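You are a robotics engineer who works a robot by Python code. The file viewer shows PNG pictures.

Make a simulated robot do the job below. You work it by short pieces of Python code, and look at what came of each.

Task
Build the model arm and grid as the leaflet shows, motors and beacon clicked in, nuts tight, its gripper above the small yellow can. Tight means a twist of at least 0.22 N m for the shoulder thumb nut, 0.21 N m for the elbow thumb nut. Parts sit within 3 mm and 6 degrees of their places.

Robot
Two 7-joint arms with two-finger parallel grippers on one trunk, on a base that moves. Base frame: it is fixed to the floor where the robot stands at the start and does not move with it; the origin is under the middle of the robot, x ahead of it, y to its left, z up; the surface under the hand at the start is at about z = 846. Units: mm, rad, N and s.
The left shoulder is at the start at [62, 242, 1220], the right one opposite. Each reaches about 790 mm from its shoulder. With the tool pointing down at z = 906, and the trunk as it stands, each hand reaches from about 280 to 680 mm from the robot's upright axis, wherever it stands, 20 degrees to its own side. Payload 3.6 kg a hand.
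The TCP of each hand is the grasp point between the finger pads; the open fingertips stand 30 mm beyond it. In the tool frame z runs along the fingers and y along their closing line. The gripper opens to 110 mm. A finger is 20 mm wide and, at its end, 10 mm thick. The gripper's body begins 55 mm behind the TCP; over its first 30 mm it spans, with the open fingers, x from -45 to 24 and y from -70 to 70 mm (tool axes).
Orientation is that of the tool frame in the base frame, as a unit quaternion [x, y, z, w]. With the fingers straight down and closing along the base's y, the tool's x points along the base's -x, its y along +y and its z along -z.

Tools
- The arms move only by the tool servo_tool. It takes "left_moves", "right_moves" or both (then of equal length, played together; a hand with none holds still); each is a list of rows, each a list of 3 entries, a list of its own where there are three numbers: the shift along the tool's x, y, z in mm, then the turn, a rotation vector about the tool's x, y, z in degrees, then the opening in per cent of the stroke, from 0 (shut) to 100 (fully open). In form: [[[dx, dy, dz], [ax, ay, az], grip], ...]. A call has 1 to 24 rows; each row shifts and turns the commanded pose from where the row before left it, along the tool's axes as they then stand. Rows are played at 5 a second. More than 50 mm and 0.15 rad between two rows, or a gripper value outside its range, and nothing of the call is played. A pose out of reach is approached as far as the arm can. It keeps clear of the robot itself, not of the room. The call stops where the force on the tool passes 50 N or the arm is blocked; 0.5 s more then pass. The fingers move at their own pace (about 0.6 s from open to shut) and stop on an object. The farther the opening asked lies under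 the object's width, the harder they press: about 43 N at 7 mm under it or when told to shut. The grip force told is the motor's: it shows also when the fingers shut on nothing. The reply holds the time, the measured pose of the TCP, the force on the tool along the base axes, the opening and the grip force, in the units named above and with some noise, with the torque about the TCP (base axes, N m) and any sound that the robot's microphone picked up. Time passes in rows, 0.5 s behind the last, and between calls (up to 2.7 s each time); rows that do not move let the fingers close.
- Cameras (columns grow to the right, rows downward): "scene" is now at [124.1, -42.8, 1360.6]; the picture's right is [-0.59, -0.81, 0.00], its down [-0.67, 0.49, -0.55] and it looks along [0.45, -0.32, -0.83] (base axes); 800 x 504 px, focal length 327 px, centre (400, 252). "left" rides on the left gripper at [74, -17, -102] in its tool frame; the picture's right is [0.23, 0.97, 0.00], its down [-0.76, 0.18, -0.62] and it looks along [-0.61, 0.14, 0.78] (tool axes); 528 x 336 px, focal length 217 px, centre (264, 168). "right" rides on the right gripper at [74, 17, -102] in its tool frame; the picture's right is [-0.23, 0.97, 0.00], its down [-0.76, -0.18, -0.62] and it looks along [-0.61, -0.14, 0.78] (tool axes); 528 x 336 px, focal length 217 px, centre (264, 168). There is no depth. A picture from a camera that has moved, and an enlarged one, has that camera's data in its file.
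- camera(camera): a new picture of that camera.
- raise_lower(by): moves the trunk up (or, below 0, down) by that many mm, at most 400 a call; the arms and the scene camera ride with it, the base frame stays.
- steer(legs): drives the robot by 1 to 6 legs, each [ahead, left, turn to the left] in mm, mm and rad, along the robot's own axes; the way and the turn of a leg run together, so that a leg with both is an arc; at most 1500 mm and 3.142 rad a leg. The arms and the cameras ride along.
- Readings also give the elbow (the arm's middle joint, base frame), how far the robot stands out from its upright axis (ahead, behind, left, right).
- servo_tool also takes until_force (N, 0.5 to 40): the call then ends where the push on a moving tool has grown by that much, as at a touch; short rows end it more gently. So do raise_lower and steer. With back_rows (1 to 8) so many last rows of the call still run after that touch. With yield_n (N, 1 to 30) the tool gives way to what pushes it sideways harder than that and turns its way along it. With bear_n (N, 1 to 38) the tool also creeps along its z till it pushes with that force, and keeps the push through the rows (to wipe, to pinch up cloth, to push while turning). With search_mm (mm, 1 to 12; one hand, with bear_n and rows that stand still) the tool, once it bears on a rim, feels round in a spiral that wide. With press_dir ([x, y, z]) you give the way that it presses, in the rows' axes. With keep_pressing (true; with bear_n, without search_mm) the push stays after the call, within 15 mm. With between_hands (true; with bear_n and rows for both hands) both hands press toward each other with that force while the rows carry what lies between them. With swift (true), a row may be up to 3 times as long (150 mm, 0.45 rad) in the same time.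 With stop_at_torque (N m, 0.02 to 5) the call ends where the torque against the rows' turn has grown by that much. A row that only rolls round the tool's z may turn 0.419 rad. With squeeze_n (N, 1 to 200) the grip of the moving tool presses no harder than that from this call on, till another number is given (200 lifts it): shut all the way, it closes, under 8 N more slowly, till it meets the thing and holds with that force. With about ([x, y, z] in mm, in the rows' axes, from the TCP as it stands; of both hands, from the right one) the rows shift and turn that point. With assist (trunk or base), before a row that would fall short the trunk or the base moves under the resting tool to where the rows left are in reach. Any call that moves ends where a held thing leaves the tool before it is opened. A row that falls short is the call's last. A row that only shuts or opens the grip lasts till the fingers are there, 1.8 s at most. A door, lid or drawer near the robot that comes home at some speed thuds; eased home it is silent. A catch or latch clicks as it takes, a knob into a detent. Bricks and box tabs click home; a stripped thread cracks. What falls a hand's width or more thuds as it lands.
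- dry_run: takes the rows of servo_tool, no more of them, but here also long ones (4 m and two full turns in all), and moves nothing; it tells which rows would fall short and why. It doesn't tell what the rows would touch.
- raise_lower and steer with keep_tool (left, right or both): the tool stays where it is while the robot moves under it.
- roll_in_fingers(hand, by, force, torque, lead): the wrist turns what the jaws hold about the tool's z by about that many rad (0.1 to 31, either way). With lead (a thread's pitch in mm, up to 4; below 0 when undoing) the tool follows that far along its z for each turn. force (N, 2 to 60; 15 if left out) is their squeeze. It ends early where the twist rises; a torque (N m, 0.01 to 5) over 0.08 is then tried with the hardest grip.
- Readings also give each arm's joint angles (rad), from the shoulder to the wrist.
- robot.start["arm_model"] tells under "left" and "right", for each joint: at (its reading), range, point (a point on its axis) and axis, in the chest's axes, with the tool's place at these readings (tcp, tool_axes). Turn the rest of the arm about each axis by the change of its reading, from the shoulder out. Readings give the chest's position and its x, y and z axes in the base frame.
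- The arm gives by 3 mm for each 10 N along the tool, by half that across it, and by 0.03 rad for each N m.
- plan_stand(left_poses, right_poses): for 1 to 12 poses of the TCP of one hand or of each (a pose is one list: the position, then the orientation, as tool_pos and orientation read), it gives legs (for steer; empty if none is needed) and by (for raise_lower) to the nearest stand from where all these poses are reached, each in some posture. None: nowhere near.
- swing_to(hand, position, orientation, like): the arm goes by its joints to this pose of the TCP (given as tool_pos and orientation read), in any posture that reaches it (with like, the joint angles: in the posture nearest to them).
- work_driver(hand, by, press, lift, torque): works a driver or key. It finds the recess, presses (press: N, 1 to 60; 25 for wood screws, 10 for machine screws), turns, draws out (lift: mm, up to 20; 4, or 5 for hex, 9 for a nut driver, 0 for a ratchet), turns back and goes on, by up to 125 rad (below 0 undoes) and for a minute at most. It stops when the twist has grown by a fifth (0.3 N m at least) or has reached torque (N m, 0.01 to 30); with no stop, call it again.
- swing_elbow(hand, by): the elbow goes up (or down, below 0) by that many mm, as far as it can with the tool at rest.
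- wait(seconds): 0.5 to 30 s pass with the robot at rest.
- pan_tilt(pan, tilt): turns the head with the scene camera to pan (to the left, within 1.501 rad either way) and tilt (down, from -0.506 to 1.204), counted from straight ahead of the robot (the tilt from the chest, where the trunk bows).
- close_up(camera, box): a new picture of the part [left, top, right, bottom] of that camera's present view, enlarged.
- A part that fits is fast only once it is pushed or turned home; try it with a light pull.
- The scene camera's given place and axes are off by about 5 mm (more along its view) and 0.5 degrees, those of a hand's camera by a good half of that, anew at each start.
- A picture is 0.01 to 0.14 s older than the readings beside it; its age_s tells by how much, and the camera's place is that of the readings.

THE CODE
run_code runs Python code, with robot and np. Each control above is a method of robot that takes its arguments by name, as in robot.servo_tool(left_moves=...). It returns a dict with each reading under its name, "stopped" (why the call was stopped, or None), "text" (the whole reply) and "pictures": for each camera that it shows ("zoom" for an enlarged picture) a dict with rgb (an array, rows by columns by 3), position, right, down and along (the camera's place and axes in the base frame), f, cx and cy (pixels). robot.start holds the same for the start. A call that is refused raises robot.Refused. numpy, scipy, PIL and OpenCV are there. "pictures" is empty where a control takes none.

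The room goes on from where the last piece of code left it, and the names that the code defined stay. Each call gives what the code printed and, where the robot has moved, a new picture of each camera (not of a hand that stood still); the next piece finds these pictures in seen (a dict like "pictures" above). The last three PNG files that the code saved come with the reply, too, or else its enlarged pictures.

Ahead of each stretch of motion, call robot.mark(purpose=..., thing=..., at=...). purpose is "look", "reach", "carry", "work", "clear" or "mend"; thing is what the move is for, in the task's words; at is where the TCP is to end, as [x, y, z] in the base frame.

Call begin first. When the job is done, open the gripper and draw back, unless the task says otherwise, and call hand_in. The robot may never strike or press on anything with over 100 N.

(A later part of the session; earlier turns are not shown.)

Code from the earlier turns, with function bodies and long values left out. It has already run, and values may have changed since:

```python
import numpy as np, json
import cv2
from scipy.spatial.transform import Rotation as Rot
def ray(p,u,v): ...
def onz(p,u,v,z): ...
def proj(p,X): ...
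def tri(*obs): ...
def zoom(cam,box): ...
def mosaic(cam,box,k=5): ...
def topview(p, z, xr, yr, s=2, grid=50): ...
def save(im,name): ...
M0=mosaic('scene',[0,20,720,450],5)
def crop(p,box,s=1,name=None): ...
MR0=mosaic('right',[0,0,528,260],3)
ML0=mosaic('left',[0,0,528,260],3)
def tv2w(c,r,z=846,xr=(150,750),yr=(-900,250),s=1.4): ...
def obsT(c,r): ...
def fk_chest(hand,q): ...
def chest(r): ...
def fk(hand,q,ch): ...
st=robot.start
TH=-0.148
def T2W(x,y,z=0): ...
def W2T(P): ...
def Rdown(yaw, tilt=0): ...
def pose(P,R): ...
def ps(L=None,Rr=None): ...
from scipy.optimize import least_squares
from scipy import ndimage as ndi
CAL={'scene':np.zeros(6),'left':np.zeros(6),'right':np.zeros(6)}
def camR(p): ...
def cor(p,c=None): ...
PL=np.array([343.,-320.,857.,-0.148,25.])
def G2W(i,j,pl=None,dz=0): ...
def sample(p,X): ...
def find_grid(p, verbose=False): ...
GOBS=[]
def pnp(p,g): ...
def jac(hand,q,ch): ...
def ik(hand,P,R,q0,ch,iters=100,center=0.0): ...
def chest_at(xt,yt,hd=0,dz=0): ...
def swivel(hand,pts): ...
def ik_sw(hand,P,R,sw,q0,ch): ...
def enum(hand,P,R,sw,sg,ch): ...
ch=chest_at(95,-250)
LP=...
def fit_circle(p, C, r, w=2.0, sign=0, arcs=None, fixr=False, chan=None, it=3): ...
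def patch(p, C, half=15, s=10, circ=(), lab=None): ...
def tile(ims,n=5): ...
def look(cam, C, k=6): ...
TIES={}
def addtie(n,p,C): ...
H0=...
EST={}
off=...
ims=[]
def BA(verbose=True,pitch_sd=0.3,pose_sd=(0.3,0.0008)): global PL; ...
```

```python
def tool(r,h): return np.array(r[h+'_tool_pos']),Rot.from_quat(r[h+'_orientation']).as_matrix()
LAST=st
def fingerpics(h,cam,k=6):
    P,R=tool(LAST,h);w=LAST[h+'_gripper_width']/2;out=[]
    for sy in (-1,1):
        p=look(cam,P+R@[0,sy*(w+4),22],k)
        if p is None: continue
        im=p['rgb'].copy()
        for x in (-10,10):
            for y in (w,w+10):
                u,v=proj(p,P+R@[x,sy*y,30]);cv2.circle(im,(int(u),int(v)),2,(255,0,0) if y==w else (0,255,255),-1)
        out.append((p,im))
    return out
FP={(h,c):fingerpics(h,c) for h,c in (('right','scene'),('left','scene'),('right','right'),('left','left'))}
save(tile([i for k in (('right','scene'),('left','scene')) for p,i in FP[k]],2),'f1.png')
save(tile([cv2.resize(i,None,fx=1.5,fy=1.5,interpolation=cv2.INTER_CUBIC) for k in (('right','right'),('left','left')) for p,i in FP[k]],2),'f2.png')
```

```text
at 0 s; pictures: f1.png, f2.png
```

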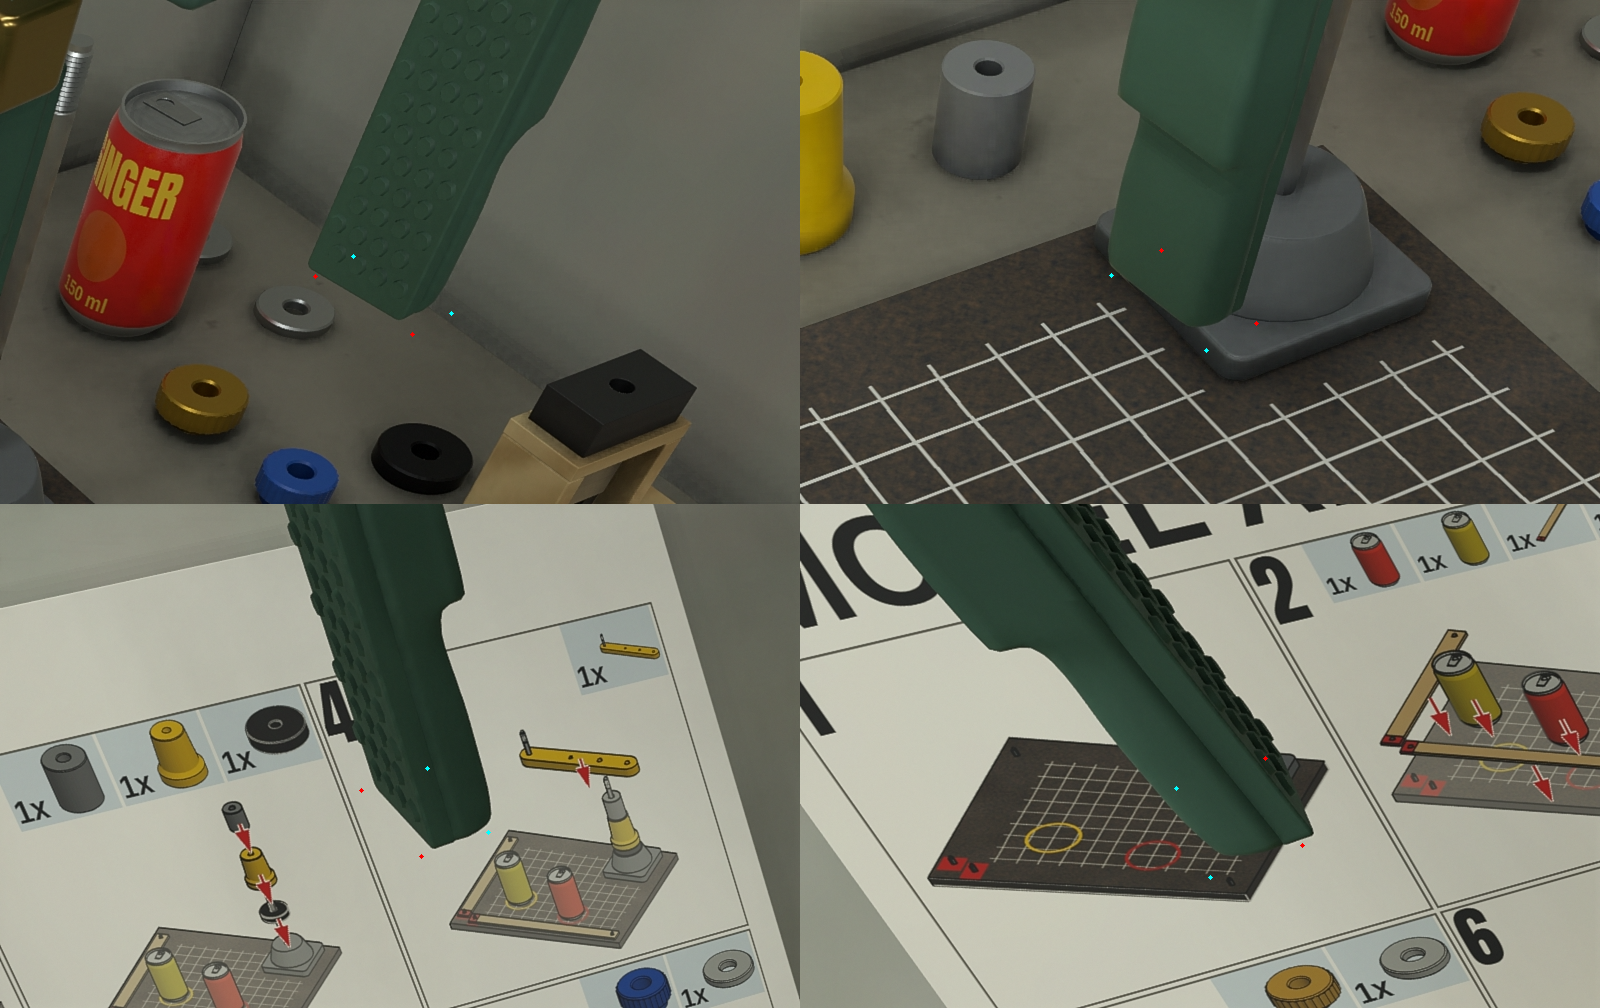

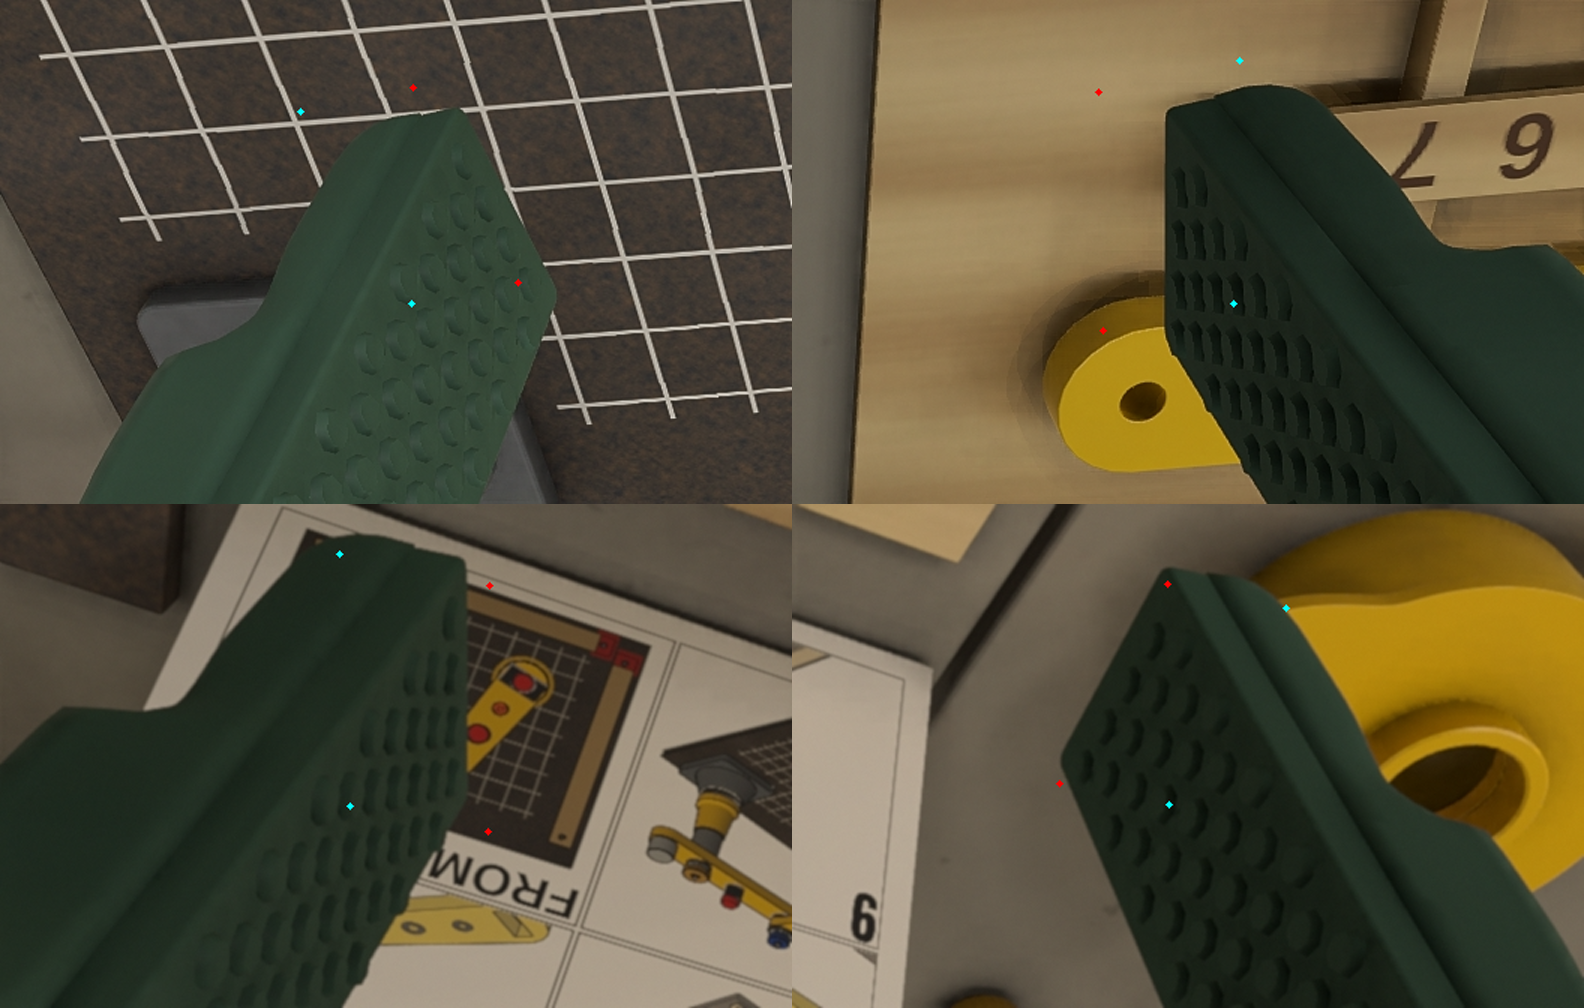

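```python
MOUNTS={'left':[],'right':[]}
def logmount(r,h,p):
    P,R=tool(r,h);MOUNTS[h].append((R.T@(np.array(p['position'])-P),R.T@camR(p)))
for h in ('left','right'): logmount(st,h,st['pictures'][h])
def mount(h):
    az=np.radians(13.07);el=np.arcsin(0.7825);s=1 if h=='left' else -1
    al=np.array([-np.cos(el)*np.cos(az),s*np.cos(el)*np.sin(az),np.sin(el)]);rt=np.array([s*np.sin(az),np.cos(az),0]);dn=np.cross(al,rt)
    R0=np.array([rt,dn,al]).T;t0=np.array([74,-s*17.1,-102.2])
    n=len(MOUNTS[h])
    if n>=6:
        t0=np.mean([m[0] for m in MOUNTS[h]],0);R0=Rot.from_matrix([m[1] for m in MOUNTS[h]]).mean().as_matrix()
    return t0,R0
def tcp_from(p):
    t0,R0=mount(p['cam']);R=camR(p)@R0.T;return np.array(p['position'])-R@t0,R
def campose(h):
    b=robot.camera(camera=h)['pictures'][h];b['cam']=h;return b
def tcp(h): return tcp_from(campose(h))
for h in ('left','right'): print(MOUNTS[h][0][0],MOUNTS[h][0][1].T.round(4).tolist(),mount(h)[1].T.round(4).tolist(),tcp(h)[0])
KNOWN=[]  # (picture,u,v,hand picture,point in the tool frame)
def addknown(p,u,v,h,pt): KNOWN.append((p['raw'],u,v,{k:w for k,w in campose(h).items() if k!='rgb'},np.array(pt,float)))
for (h,c,i,x,u,v,s_) in [('right','scene',0,10,403,322,1),('right','scene',0,-10,307,267,1),('left','scene',0,10,434,347,1),('left','scene',0,-10,374,282,1),('left','scene',1,10,514,331,1),
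 ('right','right',0,10,460,106,1.5),('right','right',0,-10,559,295,1.5),('right','right',1,10,374,108,1.5),('right','right',1,-10,374,343,1.5),
 ('left','left',0,10,467,56,1.5),('left','left',0,-10,466,301,1.5),('left','left',1,10,376,61,1.5),('left','left',1,-10,267,259,1.5)]:
    addknown(FP[(h,c)][i][0],u/s_,v/s_,h,[x,(2*i-1)*55,30])
FING=np.zeros(3)
def BA(verbose=True,pitch_sd=0.3,pose_sd=(0.3,0.0008)):
    global PL,FING,DP
    names=[n for n in TIES if len(TIES[n])>1]
    X0=[tri(*[(cor(p),u,v) for p,u,v in TIES[n]])[0] for n in names]
    cams=['scene','left','right']
    key=lambda p:(p['cam'],)+tuple(np.round(p['position'],1))+tuple(np.round(p['along'],4))
    allp=[p for p,g in GOBS]+[p for n in names for p,u,v in TIES[n]]+[k[0] for k in KNOWN]
    keys=list(dict.fromkeys(key(p) for p in allp))
    ki={k:i for i,k in enumerate(keys)};nk=len(keys)
    sd=np.r_[[4,4,7],np.radians([.5,.5,.5]),[2.5,2.5,4],np.radians([.3,.3,.3]),[2.5,2.5,4],np.radians([.3,.3,.3])]
    psd=np.tile(np.r_[[pose_sd[0]]*3,[pose_sd[1]]*3],nk)
    G=[(p,g,ki[key(p)]) for p,g in GOBS];Tt=[(i,p,u,v,ki[key(p)]) for i,n in enumerate(names) for p,u,v in TIES[n]]
    Kn=[(p,u,v,ki[key(p)],*tcp_from(hp),pt) for p,u,v,hp,pt in KNOWN]
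    base={ki[key(p)]:(np.array(p['position']),camR(p),cams.index(p['cam'])) for p in allp}
    def f(x,split=False):
        cal=x[:18].reshape(3,6);pl=x[18:23];fg=x[23:26];dp=x[26:26+6*nk].reshape(-1,6);X=x[26+6*nk:].reshape(-1,3)
        cc=np.array([cal[base[k][2]]+dp[k] for k in range(nk)]);RR=Rot.from_rotvec(cc[:,3:]).as_matrix()
        O=[base[k][0]+base[k][1]@cc[k,:3] for k in range(nk)];Rk=[base[k][1]@RR[k] for k in range(nk)]
        def res(p,k,P,uv):
            Y=(P-O[k])@Rk[k];return (Y[...,:2]-(uv-[p['cx'],p['cy']])/p['f']*Y[...,2:3])
        a=[res(p,k,G2W(g[:,0],g[:,1],pl),g[:,2:]).ravel() for p,g,k in G]
        b=[res(p,k,X[i],np.array([u,v])) for i,p,u,v,k in Tt]
        c=[res(p,k,P+R@(pt+np.sign(pt)*fg),np.array([u,v])) for p,u,v,k,P,R,pt in Kn]
        if split: return a,b,c
        return np.r_[np.concatenate(a)/0.4,np.concatenate(b)/0.2,np.concatenate(c)/0.3,x[:18]/sd,(pl[4]-25)/pitch_sd,fg/[.5,.4,.5],dp.ravel()/psd]
    x0=np.r_[np.concatenate([CAL[c] for c in cams]),PL,FING,np.zeros(6*nk),np.ravel(X0)]
    xs=np.r_[sd,[1,1,1,.002,.05],[.5]*3,psd,np.ones(3*len(names))]
    s=least_squares(f,x0,x_scale=xs,loss='soft_l1',f_scale=2.0,max_nfev=30)
    x=s.x
    for i,c in enumerate(cams): CAL[c]=x[6*i:6*i+6].copy()
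    PL=x[18:23].copy();FING=x[23:26].copy();X=x[26+6*nk:].reshape(-1,3)
    for n,P in zip(names,X): EST[n]=P.copy()
    dp=x[26:26+6*nk].reshape(-1,6);DP=dict(zip(keys,dp))
    if verbose:
        cov=np.sqrt(np.diag(np.linalg.pinv(s.jac.T@s.jac)))
        for i,c in enumerate(cams): print(c,CAL[c][:3],np.degrees(CAL[c][3:]),'+-',cov[6*i:6*i+3],np.degrees(cov[6*i+3:6*i+6]))
        print('PL',PL[:3],round(PL[3],4),round(PL[4],3),'+-',cov[18:23],'fing',FING)
        a,b,c=f(x,True);print('grid rms',[(G[i][0]['cam'],round(float(np.std(v)),2)) for i,v in enumerate(a)],'tie max',round(float(np.abs(b).max()),2),'known',np.abs(c).max(1))
        print('pose dev max',np.abs(dp[:,:3]).max().round(2),np.degrees(np.abs(dp[:,3:]).max()).round(3))
        if verbose>1:
            for n in names: print(' ',n,W2T(EST[n]))
BA(2)
```

```text
[  71.53  -18.36 -102.51] [[0.2265, 0.974, -0.0019], [-0.7631, 0.1762, -0.6218], [-0.6053, 0.1423, 0.7832]] [[0.2261, 0.9741, 0.0], [-0.7622, 0.177, -0.6227], [-0.6065, 0.1408, 0.7825]] [ 408.81  -63.97 1233.03]
[  74.07   16.46 -103.47] [[-0.2264, 0.974, 0.0013], [-0.7624, -0.1764, -0.6225], [-0.6062, -0.1419, 0.7826]] [[-0.2261, 0.9741, 0.0], [-0.7622, -0.177, -0.6227], [-0.6065, -0.1408, 0.7825]] [ 277.89 -302.99 1193.06]
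scene [-0.46 -1.98  6.23] [-0.03  0.14 -0.26] +- [0.62 0.52 0.59] [0.07 0.08 0.07]
left [-1.13 -0.99  0.43] [-0.03  0.12  0.28] +- [0.38 0.51 0.62] [0.09 0.08 0.07]
right [-2.07  1.55 -6.19] [-0.16 -0.12  0.42] +- [0.39 0.5  0.63] [0.07 0.08 0.07]
PL [ 346.18 -322.74  852.44] -0.1456 25.414 +- [0.47 0.39 1.02 0.   0.05] fing [-0.09  0.98  0.06]
grid rms [('scene', 0.22), ('right', 0.24), ('left', 0.29)] tie max 0.11 known [0.29 0.07 0.43 0.17 0.15 0.1  0.28 0.3  0.33 0.19 0.17 0.18 0.16]
pose dev max 0.03 0.008
  r11L [338.91 209.24 862.  ]
  r11R [ 334.46 -100.3   862.41]
  r8L [449.84 157.29 862.94]
  r8R [450.72 -75.45 862.43]
  foreP [393.13 167.17 877.52]
  upM [505.47  27.92 874.14]
  upP [505.63 -34.15 874.11]
  upC [505.64 -94.22 874.24]
at 0 s; pictures: none, as the robot has not moved
```

```python
from scipy.spatial.transform import Slerp
GRIP={'left':100.,'right':100.}
def gp(mm): return float(np.clip(mm/110*100,0,100))
def path(P0,R0,g0,wps,step=42,rstep=0.135,ease=True,n=None):
    # wps: list of (P,R,grip,corner radius); None keeps the last value
    Ps=[np.array(P0,float)];Rs=[R0];gs=[g0];rad=[0]
    for w in wps:
        w=list(w)+[None]*(4-len(w))
        Ps.append(Ps[-1] if w[0] is None else np.array(w[0],float));Rs.append(Rs[-1] if w[1] is None else w[1]);gs.append(gs[-1] if w[2] is None else w[2]);rad.append(40 if w[3] is None else w[3])
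    K=len(Ps);Ps=np.array(Ps);sl=Slerp(np.arange(K),Rot.from_matrix(Rs))
    t=np.linspace(0,K-1,200*(K-1)+1)
    lin=lambda t:np.stack([np.interp(t,np.arange(K),Ps[:,i]) for i in range(3)],-1)
    Q=lin(t);L=np.maximum(np.linalg.norm(np.diff(Ps,axis=0),axis=1),1e-6)
    for k in range(1,K-1):
        a=min(rad[k]/L[k-1],0.5);b=min(rad[k]/L[k],0.5)
        if a<=0 or b<=0: continue
        m=(t>k-a)&(t<k+b);s=np.where(t[m]<k,0.5*(t[m]-(k-a))/a,0.5+0.5*(t[m]-k)/b)[:,None]
        Q[m]=(1-s)**2*lin(k-a)+2*s*(1-s)*Ps[k]+s**2*lin(k+b)
    RR=sl(t)
    cost=np.maximum(np.linalg.norm(np.diff(Q,axis=0),axis=1)/step,(RR[:-1].inv()*RR[1:]).magnitude()/rstep)+1e-9
    c=np.r_[0,np.cumsum(cost)];tot=c[-1]
    def prof(N):
        w=np.ones(N)
        if ease and N>=3: w[0]=0.55;w[-1]=0.35
        if ease and N>=5: w[-2]=0.75
        return w
    N=1
    while prof(N).sum()<tot-1e-6: N+=1
    if n: N=max(N,n)
    w=prof(N);tt=np.clip(np.interp(np.cumsum(w)/w.sum()*tot,c,t),0,K-1);tt[-1]=K-1
    return [(np.array([np.interp(x,t,Q[:,i]) for i in range(3)]),sl(x).as_matrix(),float(np.interp(x,np.arange(K),gs))) for x in tt]
def torows(P,R,seq):
    rows=[]
    for Q,S,g in seq:
        rows.append([[float(v) for v in R.T@(Q-P)],[float(v) for v in np.degrees(Rot.from_matrix(R.T@S).as_rotvec())],float(g)]);P,R=Q,S
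    return rows
def simulate(h,seq,r=None):
    r=r or LAST;q=np.array(r[h+'_joint angles']);ch=chest(r);out=[]
    for Q,S,g in seq:
        q,e,pts=ik(h,Q,S,q,ch);out.append((q,e,W2T(pts[3]),swivel(h,pts)))
    return out
def yawtilt(R):
    y=R[:,1];yaw=np.degrees(np.arctan2(-y[0],y[1])-TH);yaw=(yaw+180)%360-180
    return round(float(yaw),2),round(float(np.degrees(np.arcsin(-R[2,0]))),2),round(float(np.degrees(np.arcsin(R[2,1]))),2)
def report(r,hands=('left','right')):
    global LAST
    LAST=r
    if r['stopped']: print('STOPPED:',r['stopped'])
    known=set(st.keys())
    for k,v in r.items():
        if k not in known: print('  ',k,':',v)
    for h in ('left','right'): logmount(r,h,campose(h))
    for h in hands:
        P,R=tcp(h);pts=fk(h,r[h+'_joint angles'],chest(r))[2]
        print(h,'T',W2T(P),'read',W2T(r[h+'_tool_pos']),'ytr',yawtilt(R),'F',r[h+'_force'],'M',r[h+'_wrist_torque'],'w',r[h+'_gripper_width'],r[h+'_grip_force'])
        print('   q',np.array(r[h+'_joint angles']),'elbow',W2T(r[h+'_elbow']).round(),'sw',round(swivel(h,pts)))
    print('t',r['clock'],'out',r['stands out'],'chest z',r['chest position'][2])
def plan(h,wps,**kw):
    P,R=tcp(h);seq=path(P,R,GRIP[h],wps,**kw);return seq,torows(P,R,seq)
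def check(h,wps,**kw):
    seq,rows=plan(h,wps,**kw);s=simulate(h,seq)
    print(len(rows),'rows;',robot.dry_run(**{h+'_moves':rows[:24]})['text'],'| sim end',s[-1][0],'err',round(max(x[1] for x in s),1),'elbow',s[-1][2].round(),'sw',round(s[-1][3]),'min elbow y',round(min(x[2][1] for x in s)))
def go(h,wps,purpose=None,thing=None,extra=(),pk={},**kw):
    seq,rows=plan(h,wps,**pk);rows+=list(extra)
    if purpose: robot.mark(purpose=purpose,thing=thing,at=[float(v) for v in seq[-1][0]])
    assert len(rows)<=24,len(rows)
    r=robot.servo_tool(**{h+'_moves':rows},**kw);GRIP[h]=rows[-1][2];report(r,(h,))
    P,R=tcp(h);print('   off aim',W2T(P-seq[-1][0]),np.degrees(Rot.from_matrix(R@seq[-1][1].T).as_rotvec()))
    return r
def hold(g,n=1): return [[[0.,0.,0.],[0.,0.,0.],float(g)] for _ in range(n)]
a,b=EST['r11L'],EST['r11R'];u=(a-b)/np.linalg.norm(a-b);G11=(a+b)/2+35*u
yaw11=90+np.degrees(np.arctan2(-W2T(u)[0],W2T(u)[1]));print(W2T(G11),yaw11)
check('left',[(T2W(*W2T(G11)[:2],1010),Rdown(yaw11),gp(34)),(T2W(*W2T(G11)[:2],930),)])
# right ready posture at the stand by the plate
chB=chest_at(95,-280)
for sw in (100,120,135):
  for tl in (15,25):
    b=enum('right',T2W(620,-640,1080),Rdown(-20,tl),sw,-1,chB);print(sw,tl,b[1],round(b[2],1),W2T(b[3][3]).round())
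```

```text
[337.19  89.47 862.16] 89.17482746915559
14 rows; every row is in reach | sim end [ 1.75  0.3  -1.97  2.04 -2.11  1.43 -0.38] err 0.0 elbow [ 319.  358. 1226.] sw 74 min elbow y 263
100 15 [ 1.57  1.06 -1.27  1.76  1.99 -2.    1.67] 0.0 [ 337. -780. 1207.]
100 25 [ 1.49  1.11 -1.22  1.9   1.77 -1.9   1.7 ] 0.0 [ 322. -789. 1198.]
120 15 [ 1.17  0.92 -0.71  1.76  2.02 -2.43  1.84] 0.0 [ 350. -757. 1138.]
120 25 [ 1.07  0.95 -0.64  1.9   1.78 -2.29  1.78] 0.0 [ 334. -765. 1124.]
135 15 [ 1.03  0.76 -0.43  1.76  2.19 -2.86  2.09] 0.0 [ 362. -727. 1096.]
135 25 [ 0.92  0.77 -0.36  1.9   1.84 -2.63  1.87] 0.0 [ 346. -730. 1078.]
at 0 s; pictures: scene
```

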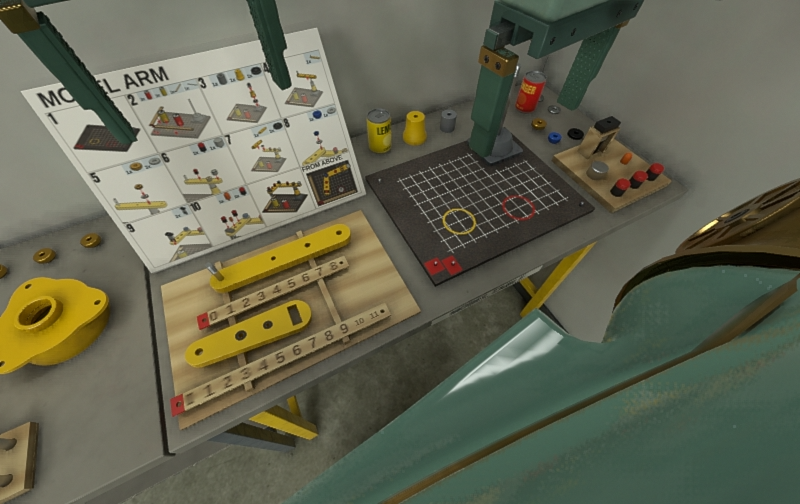

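```python
g=W2T(G11)
r=go('left',[(T2W(g[0],g[1],1010),Rdown(yaw11),gp(34)),(T2W(g[0],g[1],935),)],'reach','long ruler of the grid')
print(r['text'])
```

```text
left joints allow a turn about the tool's z of : [2.793, -3.84]
left T [336.91  90.17 934.2 ] read [333.87  89.41 933.8 ] ytr (89.18, 0.26, 0.2) F [-0.8, -0.1, 0.4] M [-0.01, -0.06, 0.03] w 33.9 0.1
   q [ 1.75  0.3  -1.96  2.06 -2.11  1.44 -0.38] elbow [ 323.  361. 1229.] sw 75
t 3.6 out [434.0, 270.0, 373.0, 518.0] chest z 1221.9
   off aim [-0.28  0.71 -0.8 ] [0.29 0.15 0.  ]
clock: 3.6
left_tool_pos: [343.4, 39.2, 933.8]
left_orientation: [-0.647, 0.763, 0.003, 0.0]
left_force: [-0.8, -0.1, 0.4]
left_wrist_torque: [-0.01, -0.06, 0.03]
left_gripper_width: 33.9
left_grip_force: 0.1
left_joint angles: [1.752, 0.298, -1.963, 2.056, -2.107, 1.44, -0.379]
left_elbow: [373.0, 309.7, 1229.0]
right_tool_pos: [278.0, -302.1, 1192.0]
right_orientation: [-0.001, 1.0, 0.001, 0.0]
right_force: [-0.2, 1.0, 0.1]
right_wrist_torque: [-0.01, -0.02, 0.0]
right_gripper_width: 110.1
right_grip_force: 0.0
right_joint angles: [0.347, 2.433, 0.099, 2.382, 2.861, -1.454, 1.005]
right_elbow: [34.8, -441.7, 1459.1]
left joints allow a turn about the tool's z of: [2.793, -3.84]
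trunk travel left (down, up): [-335.0, 428.0]
robot x, y, heading: [-3.3, -0.1, 0.002]
stands out: [434.0, 270.0, 373.0, 518.0]
chest position: [43.0, -0.0, 1221.9]
chest axes: [[0.993, 0.0, -0.1183], [0.0, 1.0, 0.0001], [0.1183, -0.0001, 0.993]]
head pan, tilt: [-0.627, 0.984]
at 4 s; pictures: scene, left
```

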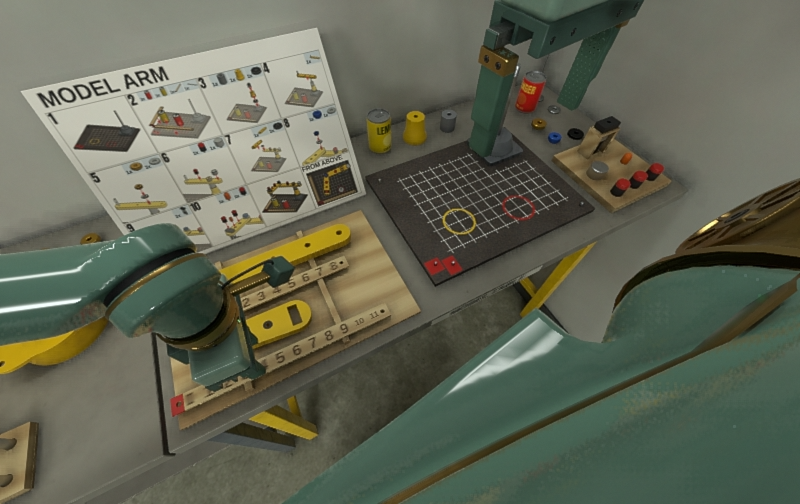

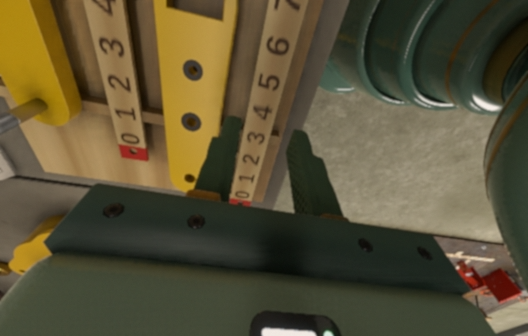

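```python
ML1=mosaic('left',[0,0,528,260],3);ML1['cam']='left';p=cor(ML1);im=p['rgb'].copy()
def drawcirc(im,p,C,r,col=(0,255,255)):
    th=np.radians(np.arange(0,360,3.));Q=np.array(C)+np.stack([r*np.cos(th),r*np.sin(th),0*th],-1)
    ok=(Q-p['position'])@p['along']>10
    for u,v in proj(p,Q[ok]):
        if abs(u)<9000 and abs(v)<9000: cv2.circle(im,(int(u),int(v)),1,col,-1)
for z,r_,col in ((846,150,(255,0,0)),(600,150,(0,255,255)),(300,200,(255,255,0)),(100,270,(255,0,255))): drawcirc(im,p,[-3,0,z],r_,col)
for n in ('r11L','r8L','foreP'): drawcirc(im,p,EST[n],4)
save(im,'ML1.png')
z=zoom('scene',[100,210,340,410]);save(z,'z.png')
print(MOUNTS['left'][-1][0],MOUNTS['left'][-1][1].T.round(4).tolist());print(fk('left',LAST['left_joint angles'],chest(LAST))[0],tcp('left')[0])
```

```text
[  73.22  -20.14 -102.58] [[0.2279, 0.9737, 0.0013], [-0.7615, 0.179, -0.623], [-0.6068, 0.141, 0.7822]]
[343.87  39.34 933.61] [346.52  39.51 934.2 ]
at 4 s; pictures: ML1.png, z.png
```

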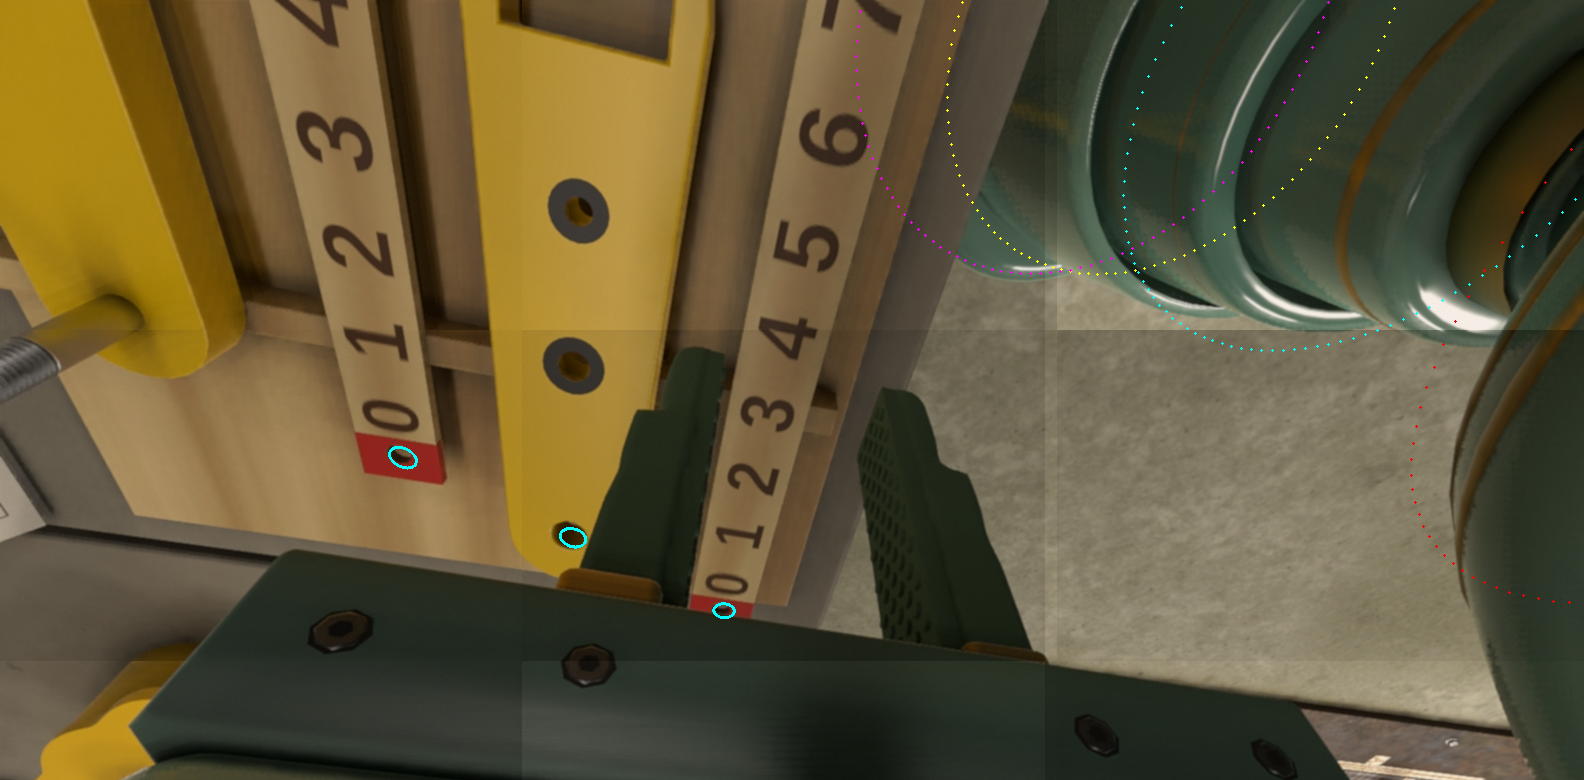

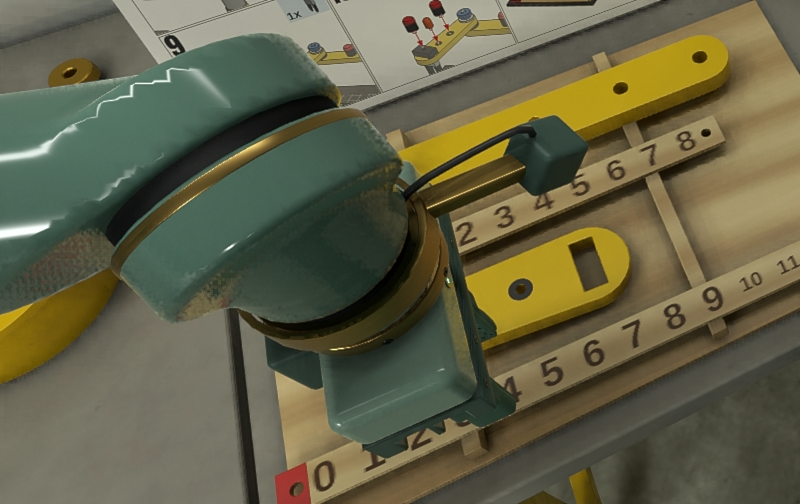

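```python
def measure(n,C,r,cams,w=1.0,sign=1,add=True,ims=None,half=None,pics=None,**kw):
    out=[]
    for p in (pics or [look(c,C) for c in cams]):
        if p is None: continue
        f=fit_circle(p,C,r,w,sign=sign,**kw)
        if f is None: print(n,p['cam'],'no fit');continue
        Cf,rf,e=f
        if add: addtie(n,p,Cf)
        print(n,p['cam'],W2T(Cf),'r',round(rf,2),'e',round(e,2));out.append((p,Cf,rf))
        if ims is not None:
            hh=half or max(r*1.6,10);ims.append(patch(p,C,hh,150/hh,[(Cf,rf)],n+' '+p['cam']))
    return out
ims=[]
for n,r_ in (('r11L',3.6),('r8L',3.6),('foreP',5.8)): measure(n,EST[n],r_,['left'],ims=ims)
for n,px in (('foreA',(266.5,461.5)),('foreB',(326,474))):
    C=onz(cor(M0),*proj(M0,tv2w(*px)),877.5);EST[n]=C
    measure(n,C,9 if n=='foreA' else 8,None,1.5,ims=ims,pics=[cor(M0),cor(MR0),cor(ML0),look('left',C)],chan=[1,1,0])
save(tile(ims,6),'t.png')
BA(2)
for k,v in DP.items(): print(k[0],v[:3],np.degrees(v[3:]))
```

```text
r11L left [340.24 208.78 862.  ] r 3.4 e 0.09
r8L left [450.89 156.16 862.94] r 3.39 e 0.06
foreP left [394.41 166.74 877.52] r 5.82 e 0.16
foreA scene [390.41 107.6  877.5 ] r 8.28 e 0.18
foreA right [389.84 108.   877.5 ] r 8.54 e 0.28
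foreA left [392.76 107.34 877.5 ] r 8.09 e 0.05
foreA left [390.93 107.37 877.5 ] r 8.66 e 0.28
foreB scene [388.25  67.38 877.5 ] r 7.18 e 0.15
foreB right [388.16  67.69 877.5 ] r 8.05 e 0.32
foreB left [389.48  67.71 877.5 ] r 8.66 e 0.15
foreB left [388.52  67.76 877.5 ] r 7.16 e 0.29
scene [-0.81 -1.95  6.26] [-0.03  0.17 -0.22] +- [0.58 0.52 0.57] [0.07 0.07 0.07]
left [-1.01 -1.16  0.37] [-0.08  0.14  0.23] +- [0.31 0.46 0.56] [0.07 0.08 0.07]
right [-1.89  1.48 -5.9 ] [-0.17 -0.19  0.46] +- [0.37 0.49 0.6 ] [0.07 0.07 0.07]
PL [ 346.47 -323.08  851.74] -0.1465 25.449 +- [0.37 0.29 0.86 0.   0.04] fing [-0.11  0.92  0.05]
grid rms [('scene', 0.22), ('right', 0.24), ('left', 0.29)] tie max 2.11 known [0.21 0.06 0.41 0.13 0.29 0.13 0.31 0.39 0.39 0.25 0.21 0.23 0.17]
pose dev max 0.06 0.06
  r11L [339.44 209.57 861.39]
  r11R [ 334.95 -100.31  861.53]
  r8L [450.87 157.63 861.77]
  r8R [451.07 -75.47 862.05]
  foreP [393.94 167.53 876.59]
  upM [505.9   27.93 873.84]
  upP [506.05 -34.18 873.75]
  upC [506.27 -94.39 873.48]
  foreA [390.96 107.79 876.96]
  foreB [389.11  67.9  876.47]
scene [-0.   -0.01  0.01] [-0.  0. -0.]
right [-0.03  0.02 -0.03] [-0.   -0.    0.01]
left [-0.06 -0.01  0.06] [-0.   -0.05  0.06]
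left [ 0.05 -0.01 -0.06] [-0.    0.06 -0.05]
at 4 s; pictures: t.png
```

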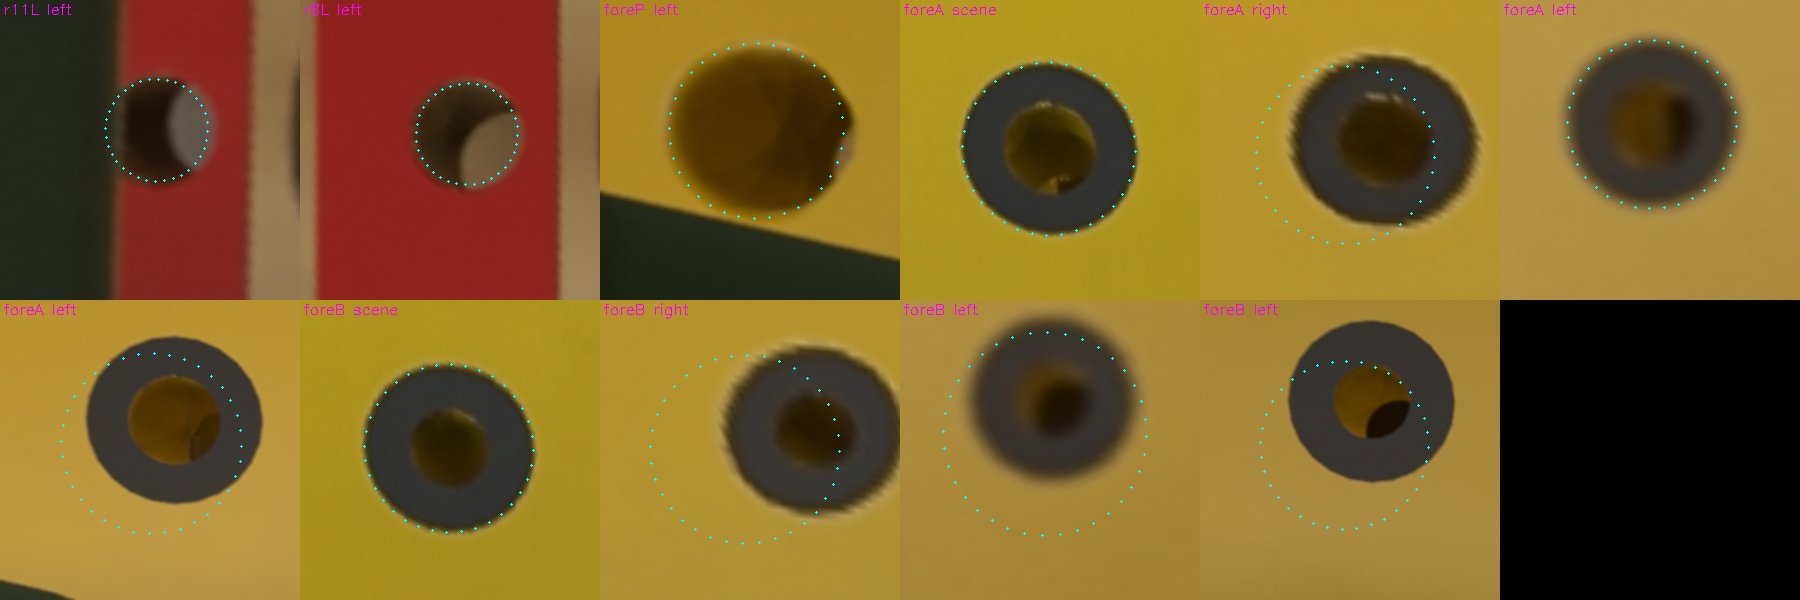

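```python
def coarse(p,C,r,w=6,sign=1,chan=None,arcs=None):
    s=5;half=r+w+2;a=np.arange(-half,half+1e-6,1/s);X,Y=np.meshgrid(a,a)
    im=sample(p,np.stack([C[0]+X,C[1]+Y,np.full_like(X,C[2])],-1)).astype(np.float32)
    im=im@np.float32(chan if chan is not None else [1,1,1])
    gy,gx=[ndi.gaussian_filter(im,1.5,order=o) for o in ((1,0),(0,1))]
    th=np.radians(np.arange(0,360,6.));n=int(w*s);c0=int(round(half*s));acc=np.zeros((2*n+1,2*n+1))
    if arcs is not None:
        d=np.degrees(th);m=np.zeros(len(th),bool)
        for a_,b_ in arcs: m|=((d-a_)%360)<=((b_-a_)%360 or 360)
        th=th[m]
    for t in th:
        i=c0+int(round(r*s*np.sin(t)));j=c0+int(round(r*s*np.cos(t)))
        g=gx[i-n:i+n+1,j-n:j+n+1]*np.cos(t)+gy[i-n:i+n+1,j-n:j+n+1]*np.sin(t)
        g=np.abs(g) if sign==0 else sign*g
        acc+=np.sign(g)*np.sqrt(np.abs(g))
    i,j=np.unravel_index(acc.argmax(),acc.shape)
    return np.array([C[0]+a[c0]+(j-n)/s,C[1]+a[c0]+(i-n)/s,C[2]])
def measure(n,C,r,cams,w=0.8,sign=1,add=True,ims=None,half=None,pics=None,search=5,**kw):
    out=[]
    for p in (pics or [look(c,C) for c in cams]):
        if p is None: continue
        C1=coarse(p,C,r,search,sign,kw.get('chan'),kw.get('arcs')) if search else C
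        f=fit_circle(p,C1,r,w,sign=sign,**kw)
        if f is None: print(n,p['cam'],'no fit');continue
        Cf,rf,e=f
        if add: addtie(n,p,Cf)
        print(n,p['cam'],W2T(Cf),'r',round(rf,2),'e',round(e,2));out.append((p,Cf,rf))
        if ims is not None:
            hh=half or max(r*1.6,10);ims.append(patch(p,Cf,hh,120/hh,[(Cf,rf)],n+' '+p['cam']))
    return out
ims=[]
for n,z,r_ in (('foreA',871,8.25),('foreB',867,7.25)):
    C=onz(cor(M0),*proj(cor(M0),EST[n]),z);TIES[n]=[]
    measure(n,C,r_,None,ims=ims,pics=[cor(M0),cor(MR0),cor(ML0),look('left',C)],chan=[1,1,0])
for n,r_,chn in (('r11L',3.6,[1,-1,0]),('r8L',3.6,[1,-1,0]),('foreP',5.8,None)):
    TIES[n].pop();measure(n,EST[n],r_,['left'],ims=ims,chan=chn)
save(tile(ims,6),'t.png')
BA(2)
for k,v in DP.items(): print(k[0],v[:3],np.degrees(v[3:]))
```

```text
foreA scene [394.16 109.45 871.  ] r 8.4 e 0.2
foreA right [394.   109.17 871.  ] r 8.7 e 0.22
foreA left [393.65 109.5  871.  ] r 8.13 e 0.09
foreA left [394.59 108.89 871.  ] r 8.54 e 0.17
foreB scene [394.05  69.47 867.  ] r 7.35 e 0.15
foreB right [393.9   69.08 867.  ] r 7.51 e 0.15
foreB left [393.72  69.51 867.  ] r 7.12 e 0.08
foreB left [394.64  68.8  867.  ] r 7.43 e 0.1
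r11L left [339.89 209.39 861.39] r 3.65 e 0.01
r8L left [451.34 157.19 861.77] r 3.69 e 0.0
foreP left [394.44 167.7  876.59] r 5.86 e 0.15
scene [-0.95 -1.95  6.5 ] [-0.01  0.19 -0.21] +- [0.57 0.52 0.57] [0.07 0.07 0.07]
left [-0.75 -0.98  0.94] [-0.07  0.06  0.28] +- [0.31 0.46 0.55] [0.07 0.07 0.06]
right [-1.91  1.49 -6.  ] [-0.18 -0.18  0.46] +- [0.37 0.49 0.6 ] [0.07 0.07 0.07]
PL [ 346.43 -323.    852.15] -0.1467 25.431 +- [0.36 0.29 0.84 0.   0.03] fing [-0.11  0.87  0.05]
grid rms [('scene', 0.22), ('right', 0.24), ('left', 0.29)] tie max 0.2 known [0.23 0.12 0.42 0.2  0.17 0.12 0.27 0.37 0.4  0.2  0.14 0.26 0.23]
pose dev max 0.17 0.021
  r11L [339.7  209.23 861.63]
  r11R [ 334.92 -100.37  861.99]
  r8L [450.67 157.23 862.3 ]
  r8R [451.21 -75.61 862.09]
  foreP [393.89 167.1  877.17]
  upM [506.06  27.73 873.82]
  upP [506.18 -34.35 873.79]
  upC [506.19 -94.47 873.85]
  foreA [394.12 109.08 871.32]
  foreB [394.14  69.21 867.07]
scene [-0.01 -0.01  0.01] [-0.  0. -0.]
right [-0.03  0.02 -0.03] [-0.   -0.    0.01]
left [-0.17 -0.12 -0.12] [ 0.   -0.02  0.02]
left [0.16 0.11 0.13] [-0.    0.02 -0.02]
at 4 s; pictures: t.png
```

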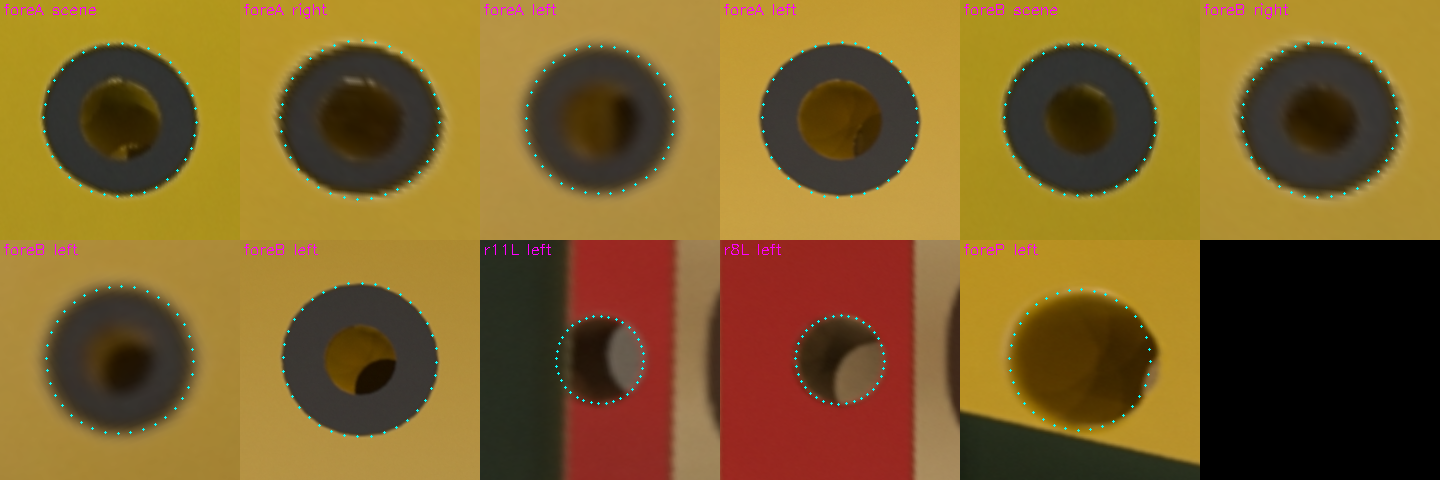

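```python
def mount(h):
    az=np.radians(13.07);el=np.arcsin(0.7825);s=1 if h=='left' else -1
    al=np.array([-np.cos(el)*np.cos(az),s*np.cos(el)*np.sin(az),np.sin(el)]);rt=np.array([s*np.sin(az),np.cos(az),0]);dn=np.cross(al,rt)
    return np.array([74,-s*17.1,-102.2]),np.array([rt,dn,al]).T
a,b=EST['r11L'],EST['r11R'];u=(a-b)/np.linalg.norm(a-b);G11=(a+b)/2+35*u
yaw11=90+np.degrees(np.arctan2(-W2T(u)[0],W2T(u)[1]));g=W2T(G11)
r=go('left',[(T2W(g[0],g[1],887.2),Rdown(yaw11))],'reach','long ruler of the grid',extra=hold(gp(34))+hold(0),pk=dict(step=22))
```

```text
left_mean force : [-0.06, 0.15, 0.32]
   right_mean force : [0.01, 0.12, -0.01]
   left joints allow a turn about the tool's z of : [2.967, -3.84]
left T [336.18  88.34 886.74] read [335.56  89.56 885.6 ] ytr (89.27, -0.25, -0.14) F [-0.1, -0.1, 0.4] M [-0.08, 0.03, 0.03] w 22.8 42.7
   q [ 1.66  0.28 -2.02  1.99 -2.19  1.37 -0.35] elbow [ 322.  353. 1198.] sw 75
t 5.4 out [434.0, 270.0, 367.0, 518.0] chest z 1222.0
   off aim [-1.67 -1.08 -0.46] [-0.27 -0.09  0.15]
at 5 s; pictures: scene, left
```

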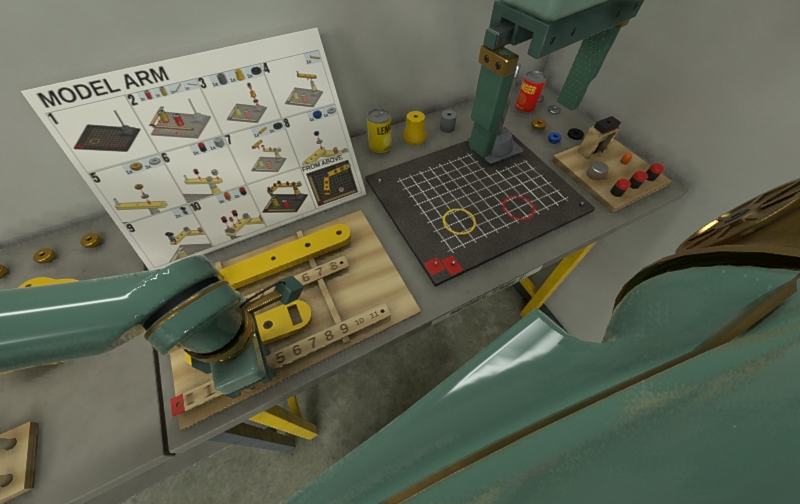

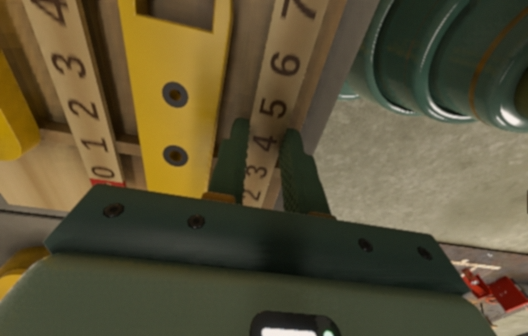

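```python
P,R=tool(LAST,'left');print('read',W2T(P),yawtilt(R));P,R,_,_=fk('left',LAST['left_joint angles'],chest(LAST));print('fk',W2T(P),yawtilt(R));P,R=tcp('left');print('cam',W2T(P),yawtilt(R))
ims=[]
for n,r_,chn in (('foreA',8.25,[1,1,0]),('foreB',7.25,[1,1,0])):
    print(W2T(EST[n]));measure(n,EST[n],r_,['left'],ims=ims,chan=chn)
o1=measure('x',EST['r11L'],3.6,['scene'],ims=ims,add=False,chan=[1,-1,0]);o2=measure('x',EST['r11R'],3.6,['scene'],ims=ims,add=False)
save(tile(ims,6),'t.png')
z=look('left',tcp('left')[0]+[0,0,-25],4);save(cv2.resize(z['rgb'],None,fx=2,fy=2),'z.png')
```

```text
read [335.56  89.56 885.6 ] (89.07, -0.4, -0.11)
fk [335.6   89.78 887.21] (89.22, -0.25, -0.09)
cam [336.18  88.34 886.74] (89.27, -0.25, -0.14)
[394.12 109.08 871.32]
foreA left [391.97 107.17 871.32] r 8.56 e 0.24
[394.14  69.21 867.07]
foreB left [392.07  67.46 867.07] r 7.44 e 0.15
x scene [339.79 209.35 861.63] r 3.68 e 0.0
x scene [ 335.1  -100.42  861.99] r 3.59 e 0.0
at 5 s; pictures: t.png, z.png
```

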